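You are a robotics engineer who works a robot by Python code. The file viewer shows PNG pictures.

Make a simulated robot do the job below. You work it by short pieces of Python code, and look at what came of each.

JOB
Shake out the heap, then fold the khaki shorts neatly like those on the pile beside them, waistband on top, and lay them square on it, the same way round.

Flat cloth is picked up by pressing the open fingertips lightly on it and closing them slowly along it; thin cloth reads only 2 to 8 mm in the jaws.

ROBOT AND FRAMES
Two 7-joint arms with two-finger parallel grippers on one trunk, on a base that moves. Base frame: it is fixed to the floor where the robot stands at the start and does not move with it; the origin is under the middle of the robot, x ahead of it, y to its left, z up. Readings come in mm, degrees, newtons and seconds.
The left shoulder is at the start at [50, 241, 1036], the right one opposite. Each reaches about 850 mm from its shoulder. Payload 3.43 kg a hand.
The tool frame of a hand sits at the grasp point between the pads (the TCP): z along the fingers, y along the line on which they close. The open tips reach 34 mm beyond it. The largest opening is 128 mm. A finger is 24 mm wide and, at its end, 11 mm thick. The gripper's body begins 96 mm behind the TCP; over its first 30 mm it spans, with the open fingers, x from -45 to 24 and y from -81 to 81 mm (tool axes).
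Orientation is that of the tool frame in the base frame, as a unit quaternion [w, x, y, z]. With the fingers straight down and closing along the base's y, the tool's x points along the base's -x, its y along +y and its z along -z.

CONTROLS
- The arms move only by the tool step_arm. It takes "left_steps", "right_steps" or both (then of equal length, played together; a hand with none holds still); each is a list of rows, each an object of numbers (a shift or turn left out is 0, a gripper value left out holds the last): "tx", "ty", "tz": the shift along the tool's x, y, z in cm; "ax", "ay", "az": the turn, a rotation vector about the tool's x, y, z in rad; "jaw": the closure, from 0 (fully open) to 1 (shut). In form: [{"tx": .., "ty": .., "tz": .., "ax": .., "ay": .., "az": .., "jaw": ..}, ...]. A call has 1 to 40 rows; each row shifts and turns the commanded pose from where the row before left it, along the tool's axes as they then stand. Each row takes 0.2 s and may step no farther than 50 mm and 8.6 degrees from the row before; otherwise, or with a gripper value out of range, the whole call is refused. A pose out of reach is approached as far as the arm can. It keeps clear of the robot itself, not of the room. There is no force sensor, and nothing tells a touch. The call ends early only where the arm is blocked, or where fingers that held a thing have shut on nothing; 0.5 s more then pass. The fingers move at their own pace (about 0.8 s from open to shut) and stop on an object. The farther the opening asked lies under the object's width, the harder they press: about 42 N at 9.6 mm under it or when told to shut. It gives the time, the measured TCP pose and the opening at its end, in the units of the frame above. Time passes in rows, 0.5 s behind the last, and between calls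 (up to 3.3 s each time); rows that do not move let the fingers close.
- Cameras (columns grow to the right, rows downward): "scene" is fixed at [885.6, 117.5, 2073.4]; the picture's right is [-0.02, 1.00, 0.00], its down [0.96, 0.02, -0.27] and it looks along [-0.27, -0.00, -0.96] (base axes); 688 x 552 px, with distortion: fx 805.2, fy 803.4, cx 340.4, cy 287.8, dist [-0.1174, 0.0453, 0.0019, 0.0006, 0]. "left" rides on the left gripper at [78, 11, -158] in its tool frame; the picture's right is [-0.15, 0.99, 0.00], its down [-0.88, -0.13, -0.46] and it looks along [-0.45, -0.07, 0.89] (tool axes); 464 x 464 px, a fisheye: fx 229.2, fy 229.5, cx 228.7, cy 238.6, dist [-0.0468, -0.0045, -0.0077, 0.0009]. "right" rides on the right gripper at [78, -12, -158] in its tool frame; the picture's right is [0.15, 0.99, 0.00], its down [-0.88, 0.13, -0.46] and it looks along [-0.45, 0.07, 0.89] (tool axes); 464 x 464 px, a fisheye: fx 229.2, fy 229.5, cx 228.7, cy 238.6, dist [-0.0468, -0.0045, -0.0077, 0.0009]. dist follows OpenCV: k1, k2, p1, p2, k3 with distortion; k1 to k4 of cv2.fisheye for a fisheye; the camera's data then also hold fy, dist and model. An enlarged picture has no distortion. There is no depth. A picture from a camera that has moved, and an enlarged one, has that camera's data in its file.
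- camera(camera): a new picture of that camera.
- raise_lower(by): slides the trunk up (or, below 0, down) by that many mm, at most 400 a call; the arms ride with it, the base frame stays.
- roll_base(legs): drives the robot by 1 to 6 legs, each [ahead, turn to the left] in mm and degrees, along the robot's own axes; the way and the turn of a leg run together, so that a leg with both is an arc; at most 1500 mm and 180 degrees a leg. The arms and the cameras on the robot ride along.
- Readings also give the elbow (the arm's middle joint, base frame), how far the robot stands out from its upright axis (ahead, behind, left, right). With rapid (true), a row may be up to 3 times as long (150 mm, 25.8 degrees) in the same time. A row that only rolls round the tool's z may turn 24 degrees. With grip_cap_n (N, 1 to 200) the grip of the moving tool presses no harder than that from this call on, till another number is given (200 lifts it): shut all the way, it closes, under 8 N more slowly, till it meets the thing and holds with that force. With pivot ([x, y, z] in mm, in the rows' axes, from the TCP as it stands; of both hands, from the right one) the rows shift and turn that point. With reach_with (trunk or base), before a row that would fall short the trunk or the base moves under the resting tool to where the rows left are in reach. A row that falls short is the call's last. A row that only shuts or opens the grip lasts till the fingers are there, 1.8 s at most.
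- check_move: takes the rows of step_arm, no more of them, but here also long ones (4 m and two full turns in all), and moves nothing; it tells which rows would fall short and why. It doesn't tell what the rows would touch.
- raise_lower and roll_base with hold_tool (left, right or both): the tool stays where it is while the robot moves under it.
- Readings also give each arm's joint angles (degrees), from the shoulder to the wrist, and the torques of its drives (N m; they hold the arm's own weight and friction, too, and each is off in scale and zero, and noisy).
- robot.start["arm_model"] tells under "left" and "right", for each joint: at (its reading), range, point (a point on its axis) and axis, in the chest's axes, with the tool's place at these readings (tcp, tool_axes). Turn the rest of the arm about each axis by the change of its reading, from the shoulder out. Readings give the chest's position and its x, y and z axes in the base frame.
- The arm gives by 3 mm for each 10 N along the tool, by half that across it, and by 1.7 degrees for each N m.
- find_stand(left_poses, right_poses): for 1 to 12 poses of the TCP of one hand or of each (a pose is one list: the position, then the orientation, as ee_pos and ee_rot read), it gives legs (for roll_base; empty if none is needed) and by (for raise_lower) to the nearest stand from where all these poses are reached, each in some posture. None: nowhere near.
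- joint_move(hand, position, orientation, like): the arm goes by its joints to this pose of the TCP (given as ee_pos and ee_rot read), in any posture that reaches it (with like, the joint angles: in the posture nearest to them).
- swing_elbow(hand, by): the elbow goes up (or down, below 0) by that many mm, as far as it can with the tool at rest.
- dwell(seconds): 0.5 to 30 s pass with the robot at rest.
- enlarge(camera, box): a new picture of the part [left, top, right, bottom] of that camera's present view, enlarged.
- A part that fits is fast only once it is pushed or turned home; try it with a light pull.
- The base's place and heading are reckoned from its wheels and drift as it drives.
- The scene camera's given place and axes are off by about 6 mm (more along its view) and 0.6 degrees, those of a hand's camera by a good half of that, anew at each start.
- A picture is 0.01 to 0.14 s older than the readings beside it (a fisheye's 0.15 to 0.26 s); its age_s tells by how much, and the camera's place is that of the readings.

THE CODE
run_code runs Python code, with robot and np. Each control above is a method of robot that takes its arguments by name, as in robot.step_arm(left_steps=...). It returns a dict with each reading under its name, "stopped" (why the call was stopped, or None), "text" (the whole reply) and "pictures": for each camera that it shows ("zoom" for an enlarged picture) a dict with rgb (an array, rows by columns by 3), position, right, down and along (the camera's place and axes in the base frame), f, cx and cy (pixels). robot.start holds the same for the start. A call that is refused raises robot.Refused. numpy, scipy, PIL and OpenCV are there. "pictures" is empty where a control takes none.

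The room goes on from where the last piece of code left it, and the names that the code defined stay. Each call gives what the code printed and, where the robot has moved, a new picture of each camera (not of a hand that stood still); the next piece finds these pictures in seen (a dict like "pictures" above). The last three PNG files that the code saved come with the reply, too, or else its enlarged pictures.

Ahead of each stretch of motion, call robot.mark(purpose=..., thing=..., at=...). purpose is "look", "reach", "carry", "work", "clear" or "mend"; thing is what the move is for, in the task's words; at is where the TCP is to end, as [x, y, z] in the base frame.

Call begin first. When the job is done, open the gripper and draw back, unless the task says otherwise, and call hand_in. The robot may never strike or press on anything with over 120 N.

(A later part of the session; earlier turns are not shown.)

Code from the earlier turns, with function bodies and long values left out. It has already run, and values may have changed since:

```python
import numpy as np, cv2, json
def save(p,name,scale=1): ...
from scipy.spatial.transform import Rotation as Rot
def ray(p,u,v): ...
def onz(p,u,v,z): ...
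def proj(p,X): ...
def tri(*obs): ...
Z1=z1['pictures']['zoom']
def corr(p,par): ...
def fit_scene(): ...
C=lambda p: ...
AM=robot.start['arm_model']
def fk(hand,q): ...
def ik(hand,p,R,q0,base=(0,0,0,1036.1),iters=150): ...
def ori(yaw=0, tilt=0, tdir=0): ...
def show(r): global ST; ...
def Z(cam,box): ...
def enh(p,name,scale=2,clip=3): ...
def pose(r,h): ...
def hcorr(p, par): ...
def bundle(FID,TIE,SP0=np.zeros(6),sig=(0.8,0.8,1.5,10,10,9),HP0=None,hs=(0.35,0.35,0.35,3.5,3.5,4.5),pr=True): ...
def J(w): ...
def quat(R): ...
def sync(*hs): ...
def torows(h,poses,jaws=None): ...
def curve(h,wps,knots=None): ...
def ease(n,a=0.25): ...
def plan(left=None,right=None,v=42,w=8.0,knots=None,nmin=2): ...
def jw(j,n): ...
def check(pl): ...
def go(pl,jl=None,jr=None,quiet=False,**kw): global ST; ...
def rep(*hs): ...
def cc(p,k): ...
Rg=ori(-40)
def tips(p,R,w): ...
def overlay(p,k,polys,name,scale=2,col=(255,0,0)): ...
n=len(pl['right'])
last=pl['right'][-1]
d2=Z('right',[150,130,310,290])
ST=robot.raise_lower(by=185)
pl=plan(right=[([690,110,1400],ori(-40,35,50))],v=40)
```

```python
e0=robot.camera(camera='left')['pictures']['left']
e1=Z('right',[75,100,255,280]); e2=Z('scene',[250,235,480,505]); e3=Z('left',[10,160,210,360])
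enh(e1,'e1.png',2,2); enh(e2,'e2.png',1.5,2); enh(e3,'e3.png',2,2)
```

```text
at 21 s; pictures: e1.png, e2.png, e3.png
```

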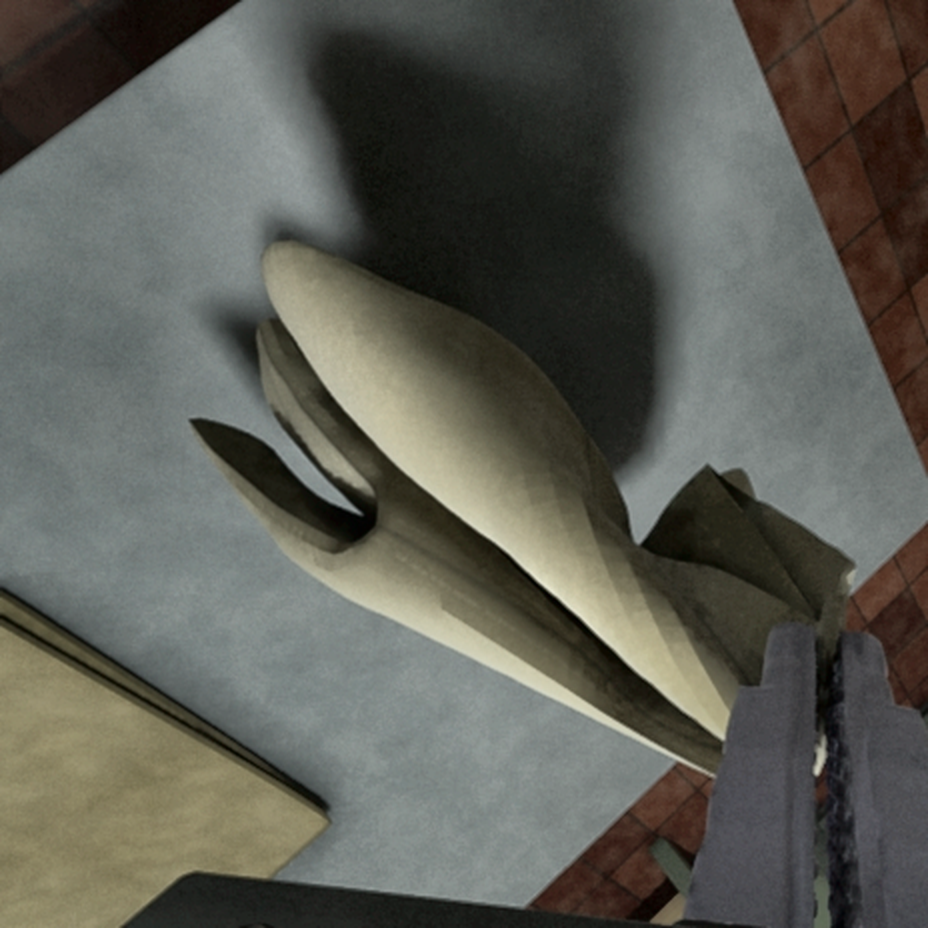

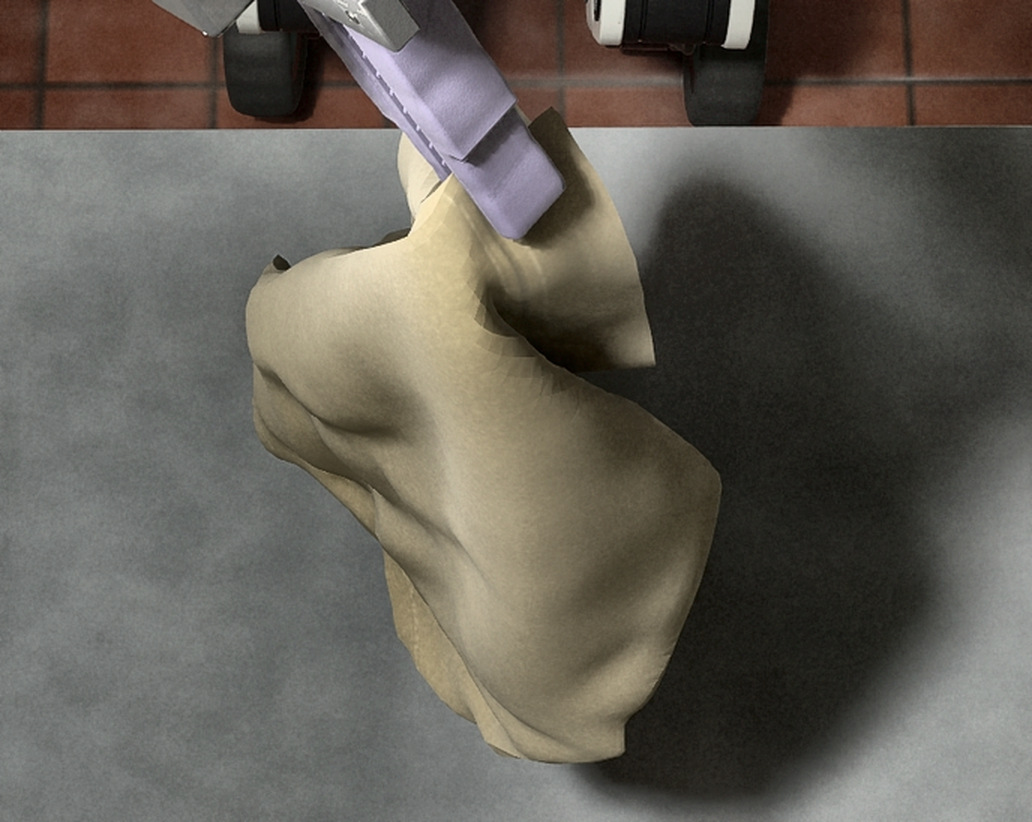

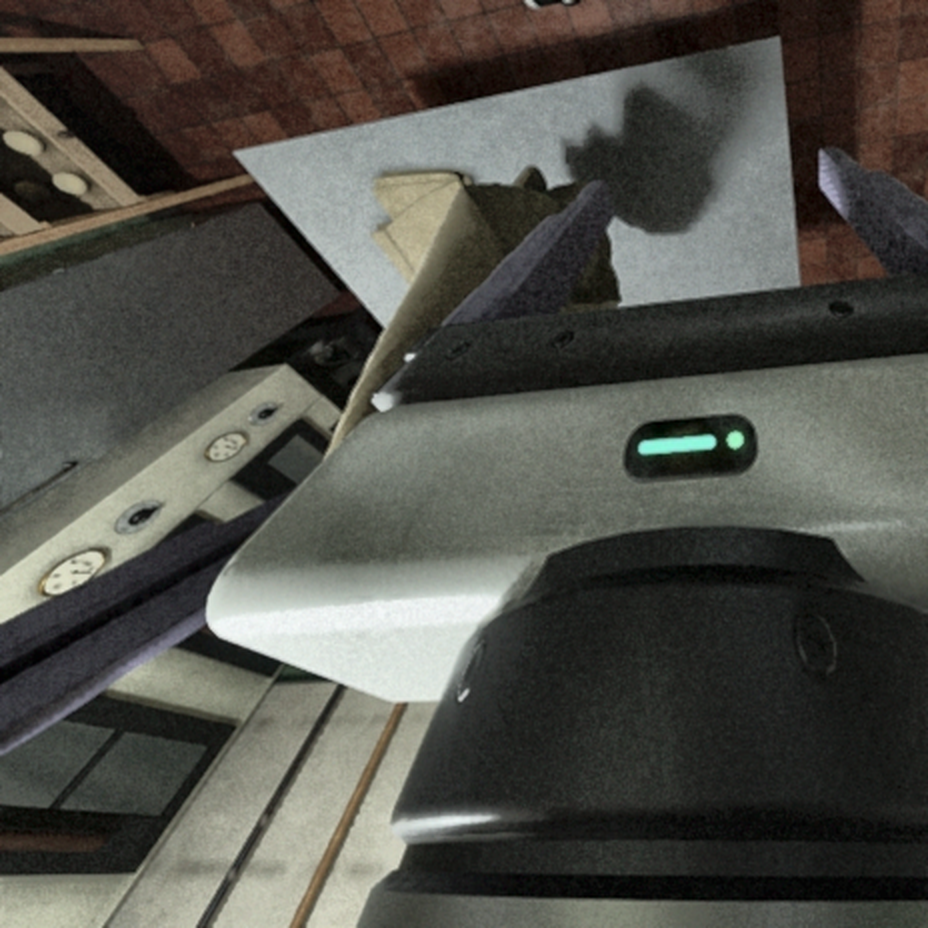

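```python
E1=cc(e1,'r');E2=cc(e2,'s');E3=cc(e3,'l')
print('far edge',onz(E1,530/2,905/2,798),onz(E1,670/2,765/2,798),onz(E1,860/2,585/2,798),onz(E1,927/2,520/2,798))
print('corner?',tri((E1,710/2,465/2),(E2,655/1.5,365/1.5)))
print('corner?',tri((E1,745/2,470/2),(E2,655/1.5,365/1.5)))
print('pile far fold corner',tri((E1,327/2,820/2),(cc(Z1,'s'),405,499)))
print('tip',tri((E1,190/2,420/2),(E2,278/1.5,256/1.5)))
print('bulge',tri((E1,280/2,245/2),(E2,410/1.5,135/1.5)))
e4=Z('right',[170,145,255,230]); enh(e4,'e4.png',2,3)
e5=Z('scene',[340,240,440,370]); enh(e5,'e5.png',1.5,3)
save(e0,'e0.png',2)
```

```text
far edge [1177.1 -154.2  798. ] [1164.8   69.2  798. ] [1158.4  384.7  798. ] [1154.3  503.3  798. ]
corner? (array([ 718.9,  177.8, 1208.5]), [0.5, 0.5])
corner? (array([ 721.6,  179.8, 1228.8]), [4.2, 4.2])
pile far fold corner (array([ 923.9, -176. ,  825.9]), [2.4, 2.4])
tip (array([627.4,  20.2, 984.5]), [0.6, 0.6])
bulge (array([ 592.5,   95.6, 1080. ]), [13.9, 13.9])
at 25 s; pictures: e4.png, e5.png, e0.png
```

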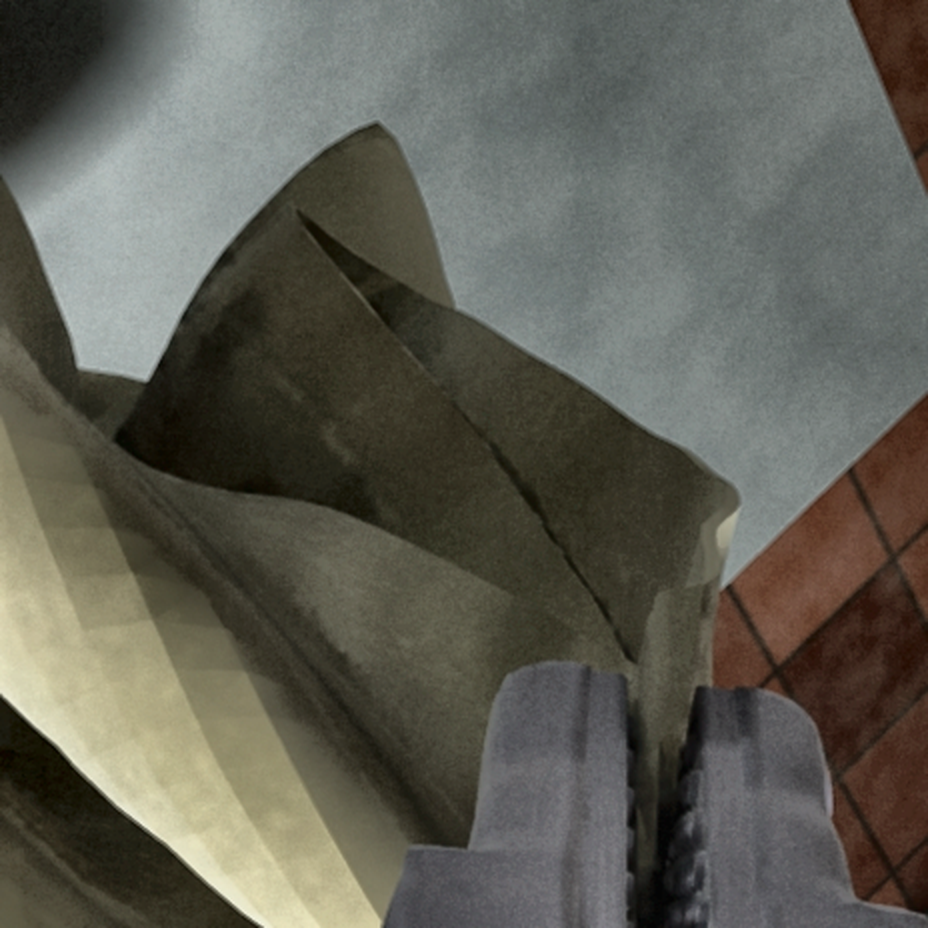

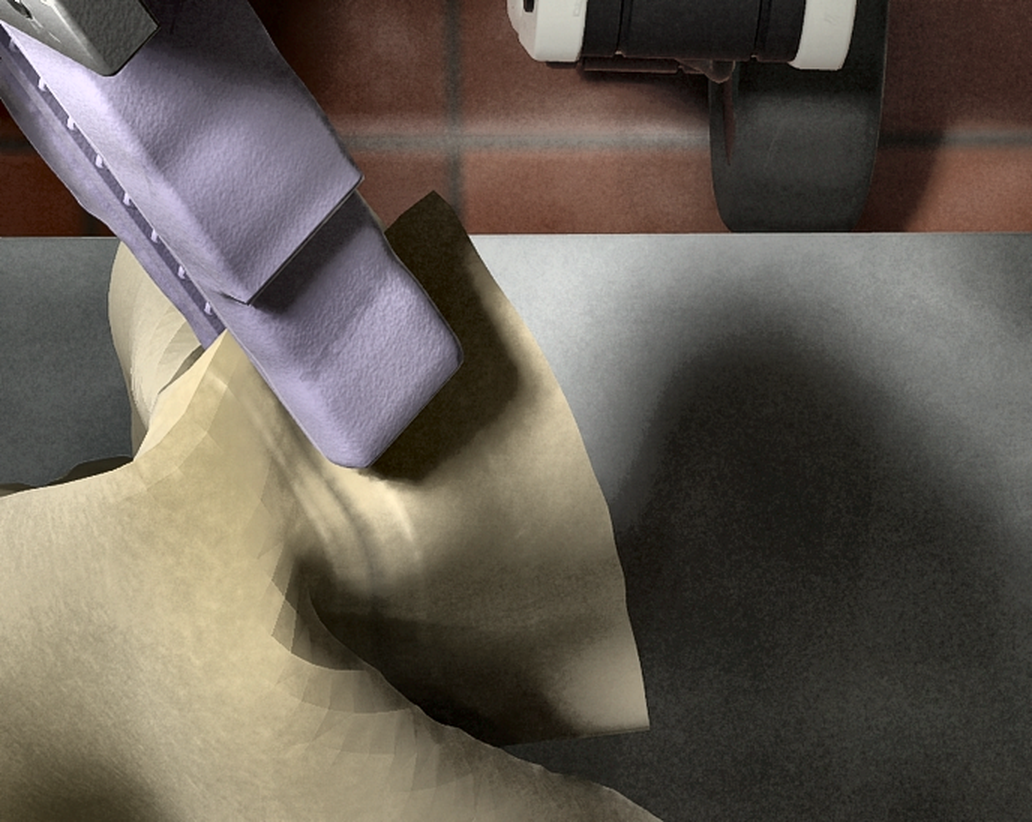

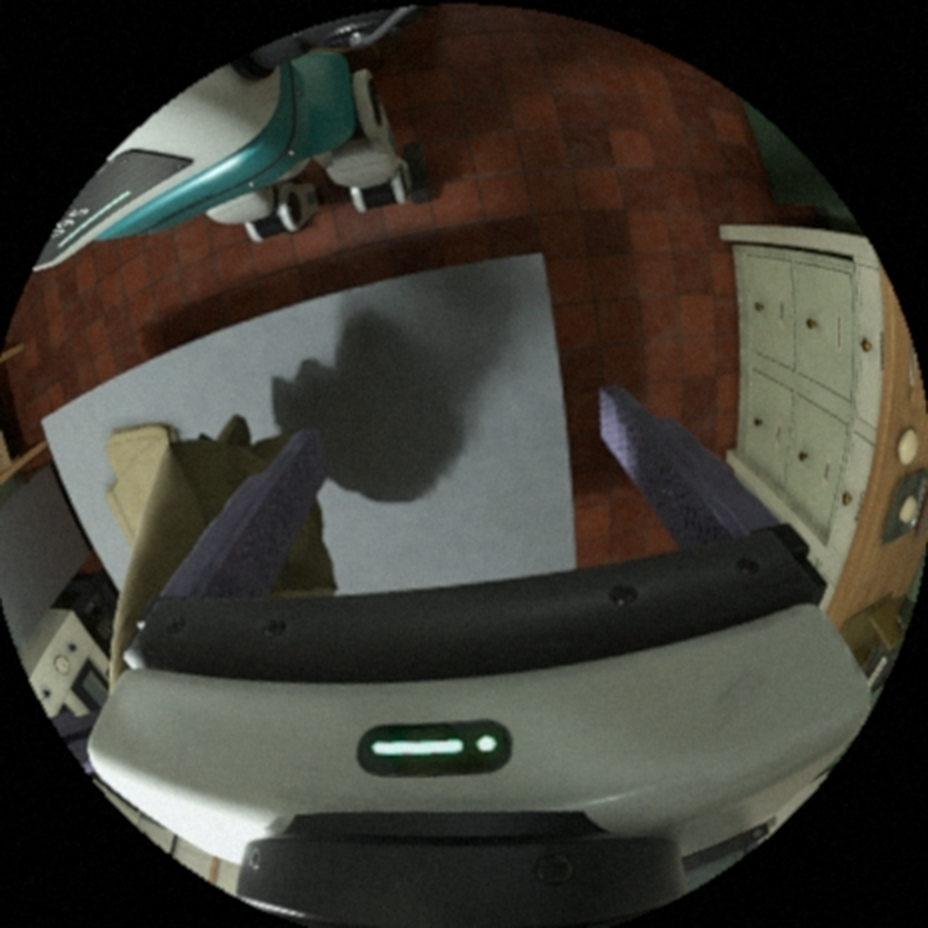

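```python
def base():
    b=ST['robot x, y, heading']; c=ST['chest position']; return (c[0],c[1],-b[2] if False else np.degrees(np.arctan2(np.array(ST['chest axes'])[0][1],np.array(ST['chest axes'])[0][0])),c[2])
def sim(h,poses,q0=None,b=None,every=3):
    q=np.array(ST[h+'_joint angles'] if q0 is None else q0,float); b=b or base(); worst=0
    for i,(p,R) in enumerate(poses):
        q,e=ik(h,p,R,q,b,40); worst=max(worst,e)
        if every and (i%every==0 or i==len(poses)-1): print(i,np.round(q).tolist(),'e%.1f'%e)
    return q,worst
print(base())
RLg=ori(90,70,-90)
pl=plan(left=[([715,335,1265],RLg)]); check(pl)
q,_=sim('left',pl['left'])
```

```text
(212.9, 116.8, np.float64(-0.7620651377631937), 1220.7)
18 rows; left hand would fall short: row 18 (row 18: joint 1, 5 at its end (1 is at the shoulder); short by 4.0 mm and 2.0 degrees; another posture of the arm reaches the last pose; with reach_with the robot looks for a place from which the rows are in reach)
0 [-14.0, 140.0, 47.0, 91.0, 143.0, -106.0, 39.0] e0.1
3 [-20.0, 141.0, 44.0, 83.0, 150.0, -106.0, 44.0] e0.0
6 [-28.0, 141.0, 41.0, 73.0, 161.0, -106.0, 54.0] e0.0
9 [-42.0, 134.0, 55.0, 68.0, 162.0, -104.0, 74.0] e0.0
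12 [-57.0, 127.0, 71.0, 69.0, 162.0, -96.0, 92.0] e0.0
15 [-64.0, 120.0, 78.0, 75.0, 162.0, -83.0, 105.0] e8.5
17 [-64.0, 118.0, 78.0, 78.0, 162.0, -78.0, 109.0] e14.4
at 28 s; pictures: scene
```

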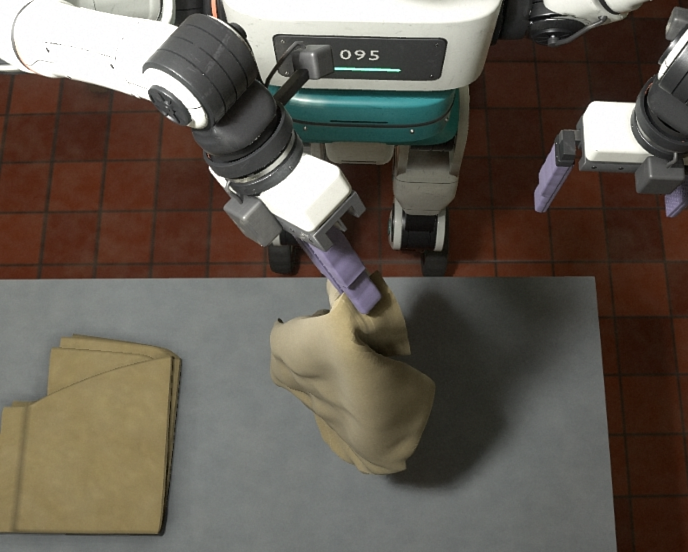

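```python
rng=np.random.default_rng(0)
def margin(h,q):
    rg=np.array(AM[h]['range']); return np.min(np.minimum(q-rg[:,0],rg[:,1]-q))
def sols(h,p,R,b=None,n=40):
    b=b or base(); rg=np.array(AM[h]['range']); out=[]
    for i in range(n):
        q,e=ik(h,p,R,rng.uniform(rg[:,0],rg[:,1]),b,80)
        if e<1: out.append(q)
    out.sort(key=lambda q:-margin(h,q)); return out
for nm,p,R in [('K1',[715,335,1265],RLg),('K2',[750,362,1350],ori(90,45,0)),('K4',[550,362,835],ori(90,20,0))]:
    print(nm)
    for q in sols('left',p,R)[:9]: print('  ',np.round(q).tolist(),round(margin('left',q)),'elbow',fk('left',q)[2][3].round())
```

```text
K1
   [84.0, 57.0, -56.0, 75.0, -36.0, 87.0, -59.0] 28 elbow [231. 493.  -8.]
   [76.0, 54.0, -42.0, 75.0, -44.0, 90.0, -55.0] 25 elbow [242. 483. -32.]
   [74.0, 52.0, -36.0, 76.0, 133.0, -92.0, 127.0] 23 elbow [247. 478. -42.]
   [72.0, 50.0, -33.0, 76.0, 131.0, -93.0, 128.0] 22 elbow [251. 473. -47.]
   [-43.0, 128.0, 38.0, 75.0, 9.0, 79.0, -90.0] 19 elbow [197. 479. 134.]
   [70.0, 47.0, -27.0, 75.0, -53.0, 96.0, -50.0] 19 elbow [259. 464. -58.]
   [-40.0, 131.0, 30.0, 76.0, 15.0, 80.0, -94.0] 16 elbow [198. 469. 151.]
   [136.0, 53.0, -140.0, 75.0, 8.0, 79.0, -89.0] 7 elbow [198. 481. 131.]
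   [-36.0, 136.0, 20.0, 75.0, -157.0, -82.0, 81.0] 7 elbow [199. 452. 172.]
K2
   [139.0, 49.0, -98.0, 97.0, 91.0, -85.0, 139.0] 30 elbow [197. 460. 164.]
   [143.0, 48.0, -103.0, 97.0, -86.0, 82.0, -41.0] 27 elbow [188. 458. 175.]
   [134.0, 49.0, -91.0, 97.0, -91.0, 89.0, -41.0] 26 elbow [209. 461. 152.]
   [127.0, 48.0, -82.0, 97.0, -95.0, 93.0, -41.0] 22 elbow [223. 460. 136.]
   [149.0, 47.0, -112.0, 97.0, 98.0, -78.0, 138.0] 21 elbow [172. 454. 191.]
   [121.0, 48.0, -74.0, 97.0, 81.0, -97.0, 138.0] 18 elbow [238. 457. 121.]
   [117.0, 47.0, -68.0, 97.0, -101.0, 100.0, -42.0] 15 elbow [248. 454. 110.]
   [158.0, 43.0, -125.0, 97.0, -75.0, 70.0, -43.0] 12 elbow [149. 441. 217.]
   [107.0, 43.0, -54.0, 97.0, 71.0, -108.0, 135.0] 7 elbow [274. 440.  82.]
K4
   [48.0, 68.0, -87.0, 137.0, -147.0, 73.0, -11.0] 7 elbow [151. 521. -89.]
   [94.0, 59.0, -138.0, 137.0, -147.0, 61.0, 9.0] 7 elbow [221. 500.  -3.]
   [81.0, 65.0, -122.0, 137.0, -147.0, 65.0, 1.0] 7 elbow [195. 514. -35.]
   [-3.0, 50.0, -28.0, 137.0, -154.0, 88.0, -39.0] 7 elbow [  58.  473. -206.]
   [24.0, 65.0, -60.0, 137.0, 31.0, -78.0, 159.0] 7 elbow [ 118.  515. -130.]
   [-2.0, 50.0, -29.0, 137.0, 26.0, -88.0, 141.0] 7 elbow [  59.  474. -205.]
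   [-15.0, 4.0, -0.0, 137.0, 3.0, -101.0, 94.0] 7 elbow [ -13.  265. -303.]
   [-10.0, 39.0, -18.0, 137.0, 21.0, -94.0, 129.0] 7 elbow [  28.  431. -245.]
   [-15.0, 6.0, -1.0, 137.0, 4.0, -101.0, 96.0] 7 elbow [ -13.  273. -303.]
at 28 s; pictures: none, as the robot has not moved
```

```python
b=base(); Rb=Rot.from_euler('z',b[2],degrees=True).as_matrix(); cb=np.array([b[0],b[1],b[3]])
pt=[700,375,1270]
qL,e=ik('left',pt,RLg,[95,58,-70,75,-28,84,-63],b); print(qL,e)
q0=np.array(ST['left_joint angles'])
for s in np.linspace(0,1,11):
    t,Rt,pts,_=fk('left',q0+(qL-q0)*s); print(round(s,1),Rb@t+cb,np.round(Rb@Rt[:,2],1),'wrist',Rb@pts[5]+cb)
```

```text
[ 93.5  63.7 -70.   73.6 -27.5  89.  -65.4] 0.11729759833223626
0.0 [ 569.4  377.7 1321.5] [ 0. -0. -1.] wrist [ 569.3  377.8 1557.5]
0.1 [ 658.3  470.8 1362.6] [ 0.5 -0.  -0.9] wrist [ 544.1  471.2 1569.1]
0.2 [ 706.4  590.2 1423.5] [ 0.8  0.1 -0.6] wrist [ 515.7  559.  1559. ]
0.3 [ 714.6  700.4 1477.5] [ 0.9  0.3 -0.2] wrist [ 493.8  634.4 1528.3]
0.4 [ 706.5  771.6 1511.5] [0.9 0.3 0.1] wrist [ 486.2  691.7 1482.8]
0.5 [ 705.5  787.6 1524.7] [0.9 0.3 0.4] wrist [ 497.2  727.2 1431.5]
0.6 [ 719.7  744.9 1519.1] [0.8 0.  0.6] wrist [ 526.1  739.4 1384.3]
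0.7 [ 739.5  652.6 1492.9] [ 0.7 -0.3  0.6] wrist [ 568.3  728.9 1349.5]
0.8 [ 747.   534.4 1440.4] [ 0.6 -0.7  0.5] wrist [ 616.5  698.5 1332. ]
0.9 [ 731.7  428.7 1360.9] [ 0.3 -0.9  0.1] wrist [ 662.6  652.6 1333.1]
1.0 [ 699.9  375.  1270. ] [ 0.  -0.9 -0.3] wrist [ 700.   596.7 1350.7]
at 28 s; pictures: none, as the robot has not moved
```

```python
robot.mark(purpose='reach',thing='waist corner of the khaki shorts',at=[719,170,1215])
try:
    ST=robot.joint_move(hand='left',position=pt,orientation=quat(RLg),like=[float(a) for a in qL]); print(ST['text'][:200]); sync('left'); rep()
except robot.Refused as e: print('refused',e)
```

```text
clock: 33.4
left_ee_pos: [700.7, 374.6, 1269.6]
left_ee_rot: [-0.405, -0.579, 0.58, -0.405]
left_gripper_width: 128.1
left_joint angles: [114.4, 64.2, -101.4, 73.4, -14.7, 85.7, -74.4]
left_joint torq
left pos [ 700.7  374.6 1269.6] err [0. 0. 0.] aerr 0.0 w 128.1 q [114.4, 64.2, -101.4, 73.4, -14.7, 85.7, -74.4] elbow [410.0, 626.0, 1280.0]
right pos [ 689.4  110.  1400.4] err [-0.6  0.   0.4] aerr 0.2 w 4.5 q [138.8, 19.2, -91.9, 70.0, -54.2, 82.4, -81.4] elbow [456.0, -211.0, 1445.0]
t 33.4 chest [213.1, 116.7, 1220.8] base [211.5, 114.6, -0.8]
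at 33 s; pictures: scene, left
```

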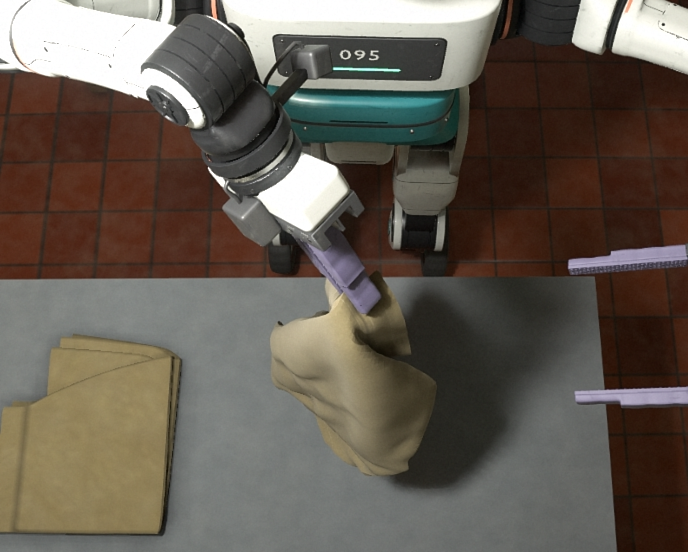

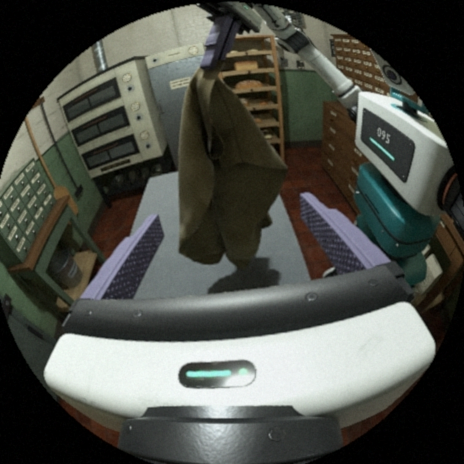

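```python
def gam(p,name,scale=2,g=0.55,clip=2):
    im=(p['rgb'] if isinstance(p,dict) else p)
    im=cv2.bilateralFilter(np.ascontiguousarray(im),5,12,3)
    im=(255*(im/255.)**g).astype(np.uint8); enh(im,name,scale,clip)
f1=Z('left',[125,55,345,275]); f2=Z('left',[160,55,290,185]); f3=Z('scene',[255,245,455,485])
gam(f1,'f1.png'); gam(f2,'f2.png'); enh(f3,'f3.png',1.5,2)
```

```text
at 34 s; pictures: f1.png, f2.png, f3.png
```

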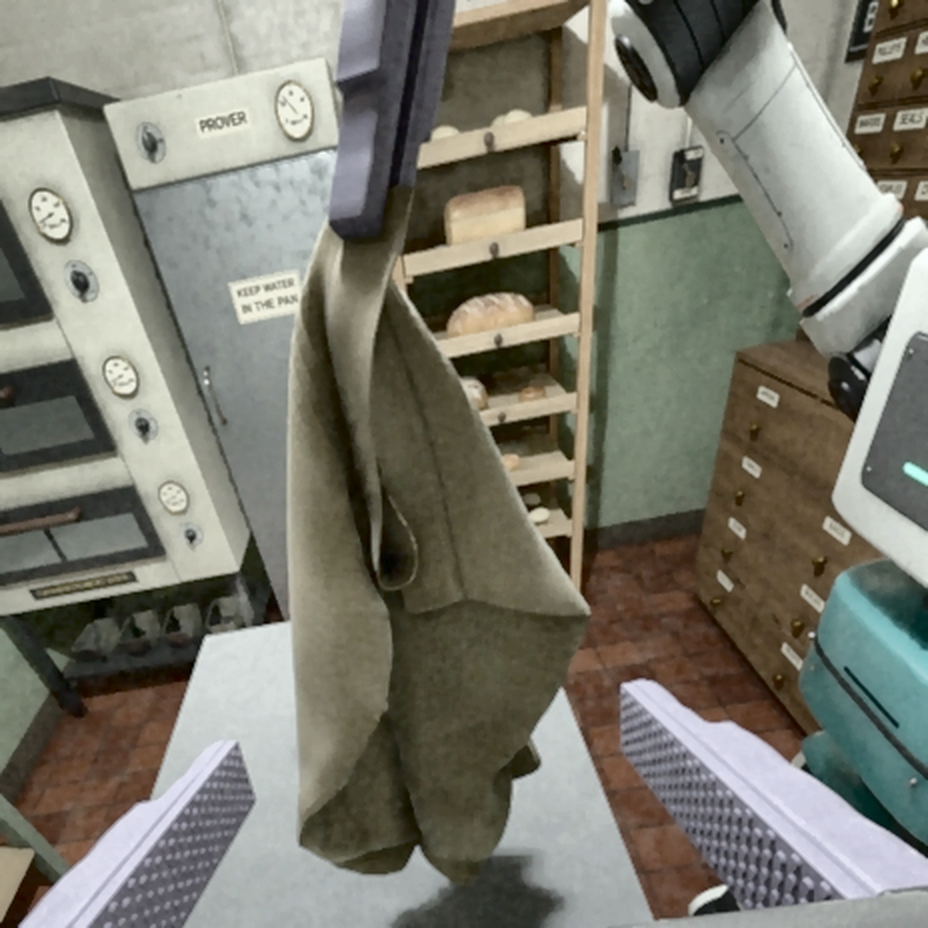

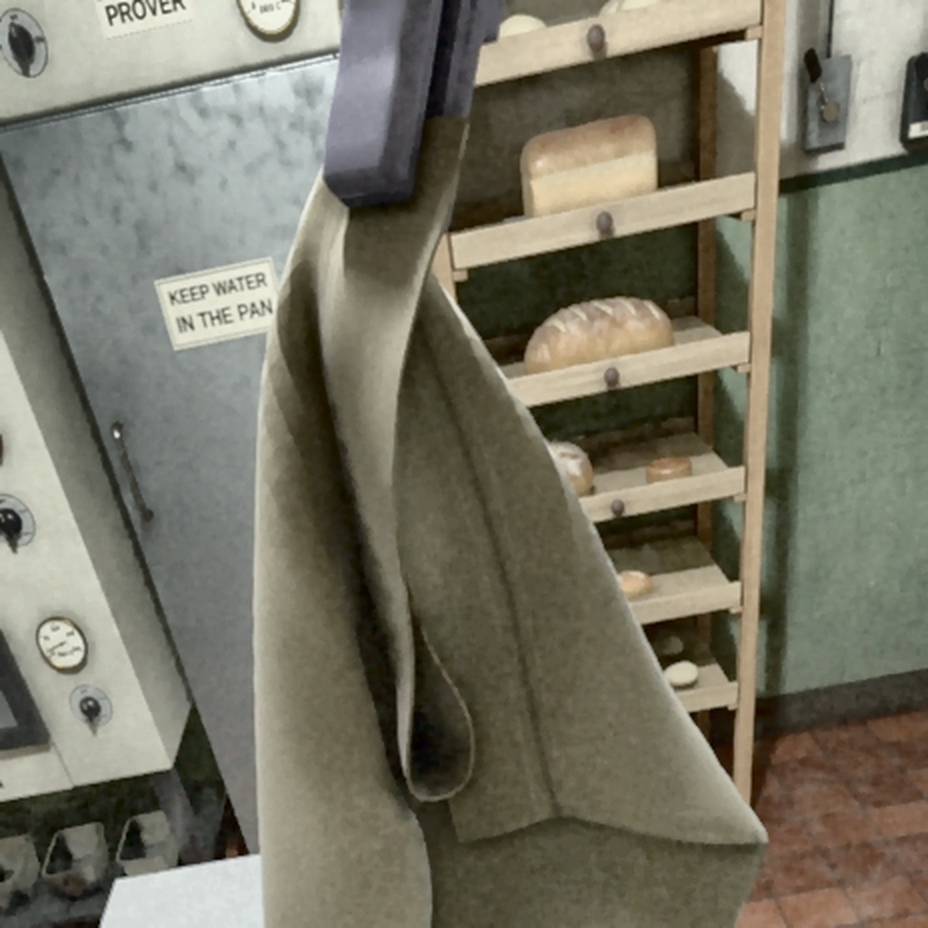

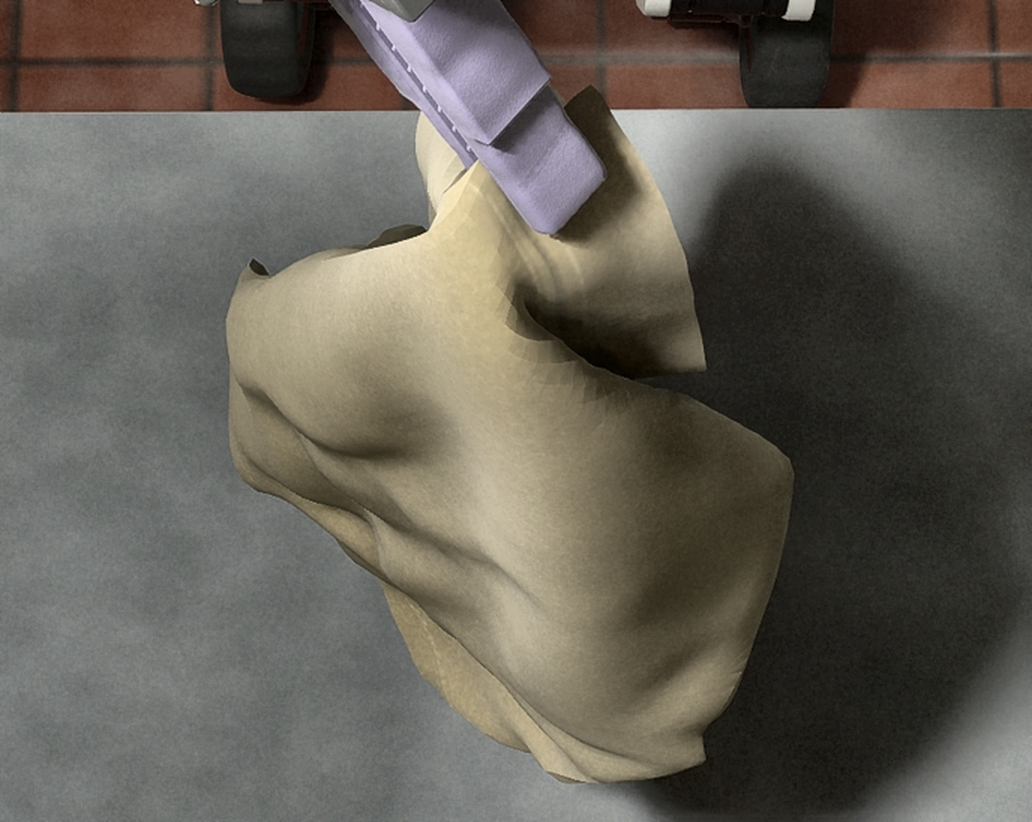

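```python
g1=Z('right',[165,140,255,230]); g2=Z('left',[185,115,245,175]); g3=Z('right',[70,95,250,275])
gam(g1,'g1.png'); gam(g2,'g2.png'); gam(g3,'g3.png',2,0.7)
```

```text
at 34 s; pictures: g1.png, g2.png, g3.png
```

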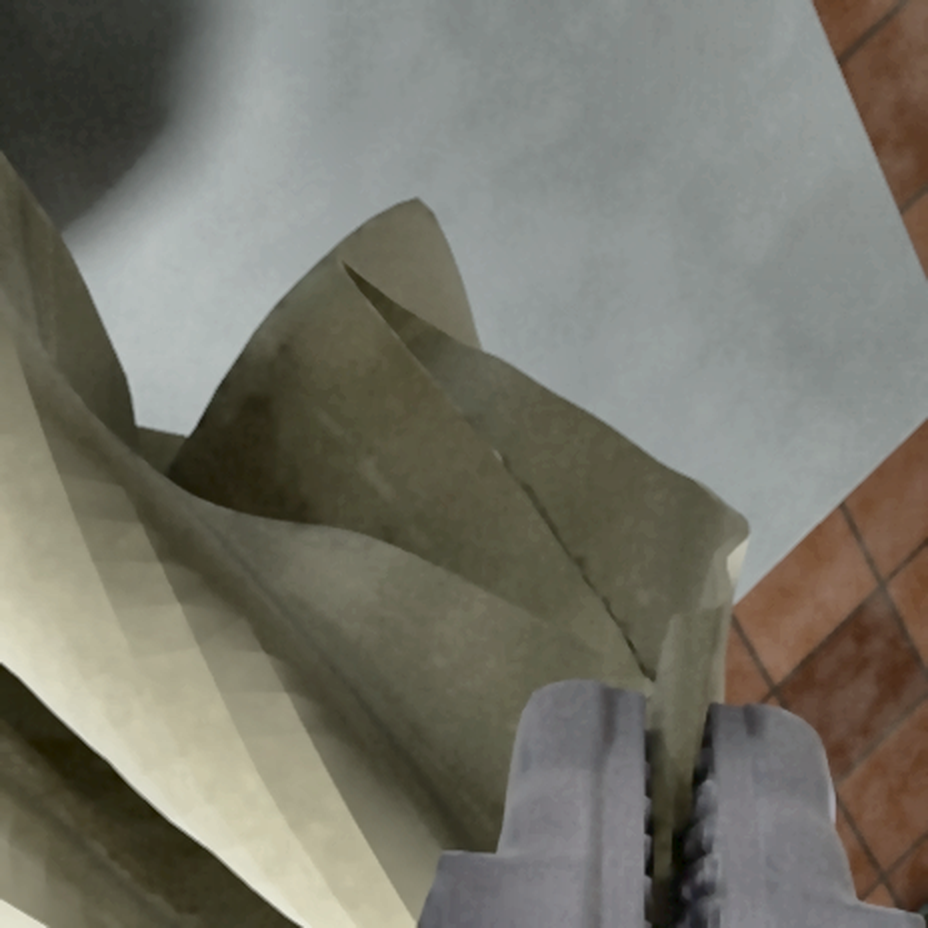

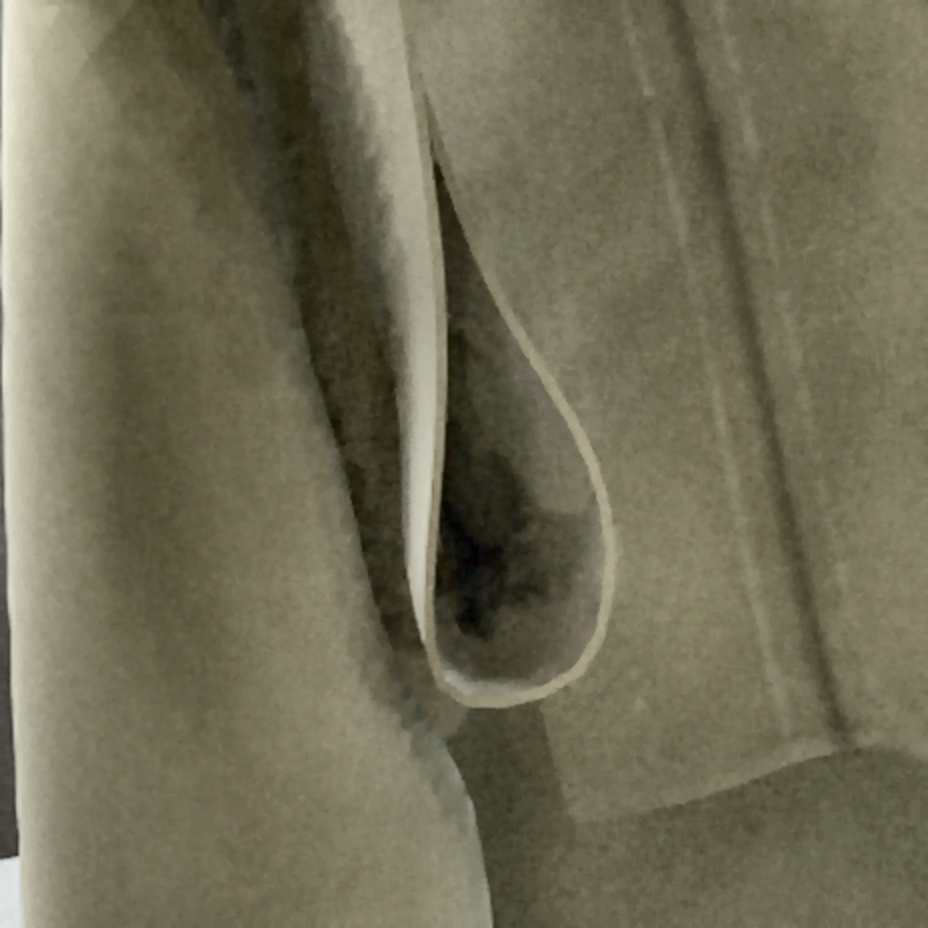

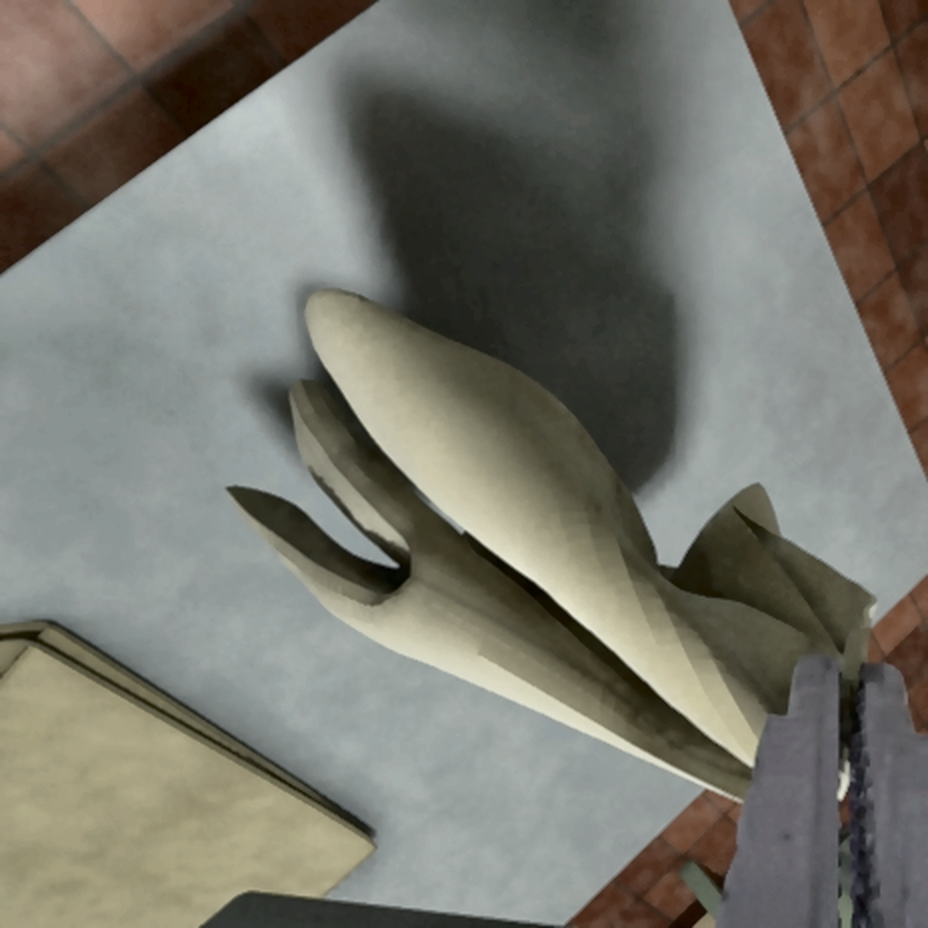

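```python
G1=cc(g1,'r');G2=cc(g2,'l');G3=cc(g3,'r');F1=cc(f1,'l');F2=cc(f2,'l');F3=cc(f3,'s')
print('loop bottom L+R',tri((G2,470/2,705/2),(G1,415/2,198/2)))
print('loop front L+S',tri((G2,432/2,660/2),(F3,705/1.5,370/1.5)))
print('loop back L+R',tri((G2,610/2,620/2),(G1,415/2,198/2)),tri((G2,560/2,690/2),(G1,415/2,198/2)))
print('cross L+R',tri((G2,615/2,560/2),(G1,345/2,262/2)),tri((G2,590/2,450/2),(G1,345/2,262/2)))
print('top edge',tri((F2,468/2,120/2),(F3,592/1.5,86/1.5),(G1,748/2,525/2)))
print('hip',tri((F2,765/2,835/2),(G3,320/2,292/2)))
print('hem low',tri((F1,462/2,882/2),(G3,297/2,382/2)))
print('hem tip',tri((F1,540/2,768/2),(G3,228/2,488/2)))
print('far bulge',tri((F1,302/2,843/2),(F3,703/1.5,760/1.5)),tri((F1,390/2,700/2),(F3,792/1.5,465/1.5)))
o,d=ray(G2,575/2,822/2)
for t in (330,360,390,420,450,480):
    X=o+d*t; print(t,X,'dist to grip',round(np.linalg.norm(X-[700,118,1378])),proj(G3,X)*2,proj(F3,X)*1.5)
```

```text
loop bottom L+R (array([ 712.5,  183. , 1235.8]), [8.0, 8.0])
loop front L+S (array([ 723.6,  174.2, 1241.4]), [0.3, 0.3])
loop back L+R (array([ 700.7,  179.7, 1244.8]), [1.2, 1.2]) (array([ 706.1,  182.2, 1237.7]), [3.1, 3.1])
cross L+R (array([ 700. ,  165.6, 1245.6]), [0.6, 0.6]) (array([ 698.3,  162.4, 1256.3]), [3.7, 3.7])
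top edge (array([ 676.4,  137.9, 1387.4]), [3.5, 3.7, 5.6])
hip (array([ 583.5,  103.7, 1159.7]), [1.0, 1.0])
hem low (array([671.1,  66. , 780.3]), [39.2, 39.2])
hem tip (array([621.5,   4.3, 916.7]), [19.7, 19.7])
far bulge (array([ 828.4,  187.2, 1039.9]), [1.0, 1.0]) (array([ 735.4,  205.7, 1179.4]), [6.7, 6.7])
330 [ 708.3  208.2 1236.4] dist to grip 168 [[807.6 454.2]] [[812.9 328.1]]
360 [ 709.9  181.9 1221.9] dist to grip 169 [[747.3 489.9]] [[725.1 341. ]]
390 [ 711.5  155.7 1207.4] dist to grip 175 [[689.7 524. ]] [[640.1 353.4]]
420 [ 713.   129.5 1192.9] dist to grip 186 [[634.5 556.6]] [[557.7 365.4]]
450 [ 714.6  103.3 1178.3] dist to grip 201 [[581.8 587.9]] [[477.9 377.1]]
480 [ 716.2   77.1 1163.8] dist to grip 219 [[531.2 617.8]] [[400.5 388.4]]
at 34 s; pictures: none, as the robot has not moved
```

```python
RLg=ori(90,76,-90); tg=np.array([712,174,1256.])
pl=plan(left=[(tg-65*RLg[:,2],RLg)],v=35); n=len(pl['left'])
go(pl,jl=np.linspace(0.1,J(50),n))
h1=Z('left',[150,110,310,270]); h2=Z('scene',[340,260,500,390]); gam(h1,'h1.png'); enh(h2,'h2.png',1.5,2)
```

```text
left pos [ 711.5  236.9 1272.5] err [-0.5 -0.2  0.8] aerr 0.2 w 50.4 q [109.8, 56.4, -98.9, 86.8, -9.9, 62.4, -72.8] elbow [447.0, 602.0, 1282.0]
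t 35.6 chest [213.0, 116.8, 1221.5] base [211.5, 114.6, -0.8]
at 36 s; pictures: scene, left, h1.png, h2.png
```

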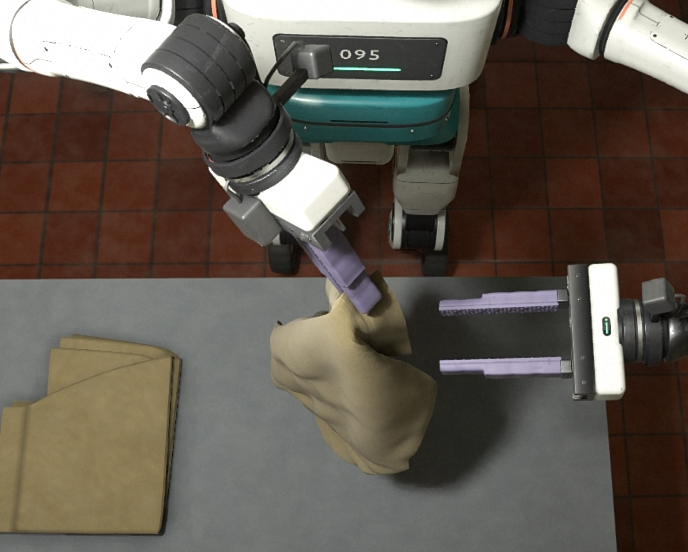

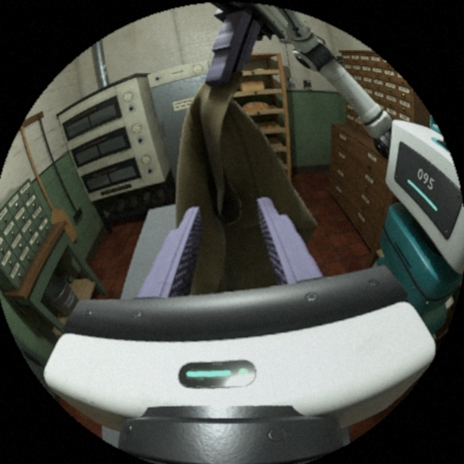

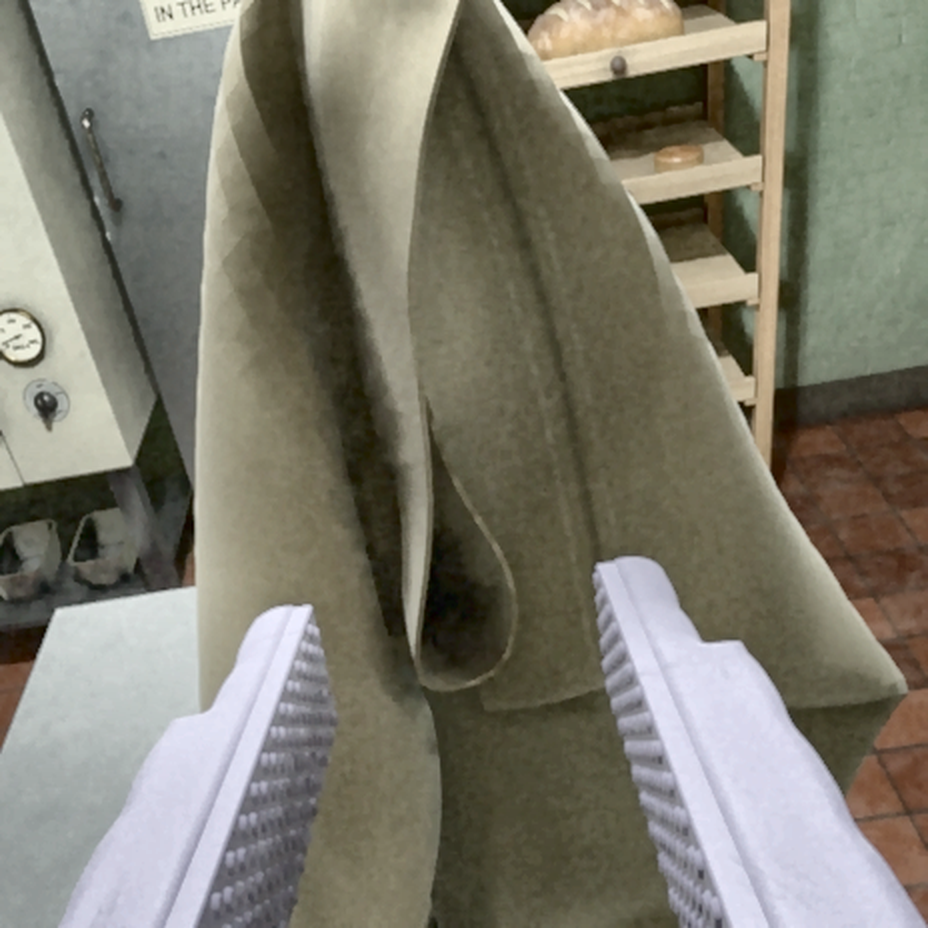

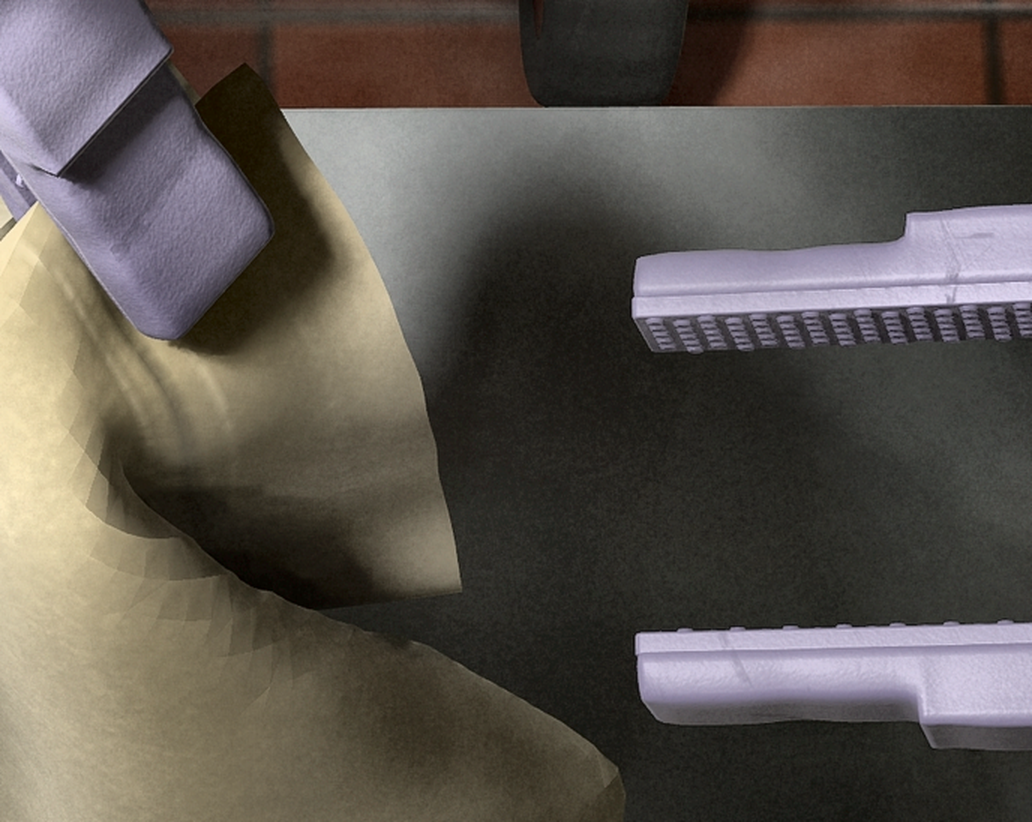

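```python
H1=cc(h1,'l')
print('C2',tri((H1,487/2,710/2),(G2,575/2,822/2)),'C1',tri((H1,447/2,690/2),(G2,480/2,707/2)))
tg=np.array([711,175,1257.])
pl=plan(left=[(tg,RLg)],v=25); n=len(pl['left']); pl['left']+=[pl['left'][-1]]*4
go(pl,jl=[J(44)]*n+[J(28),J(12),1,1])
h3=Z('left',[150,110,310,270]); gam(h3,'h3.png')
```

```text
C2 (array([ 712.7,  133.1, 1194.8]), [0.1, 0.1]) C1 (array([ 719.2,  173.2, 1234. ]), [0.2, 0.2])
left pos [ 710.4  175.5 1257.4] err [-0.6  0.5  0.4] aerr 0.2 w 3.1 q [108.9, 50.9, -100.0, 91.0, -9.4, 52.6, -73.0] elbow [469.0, 583.0, 1286.0]
t 43.4 chest [213.0, 116.8, 1221.0] base [211.5, 114.6, -0.8]
at 44 s; pictures: scene, left, h3.png
```

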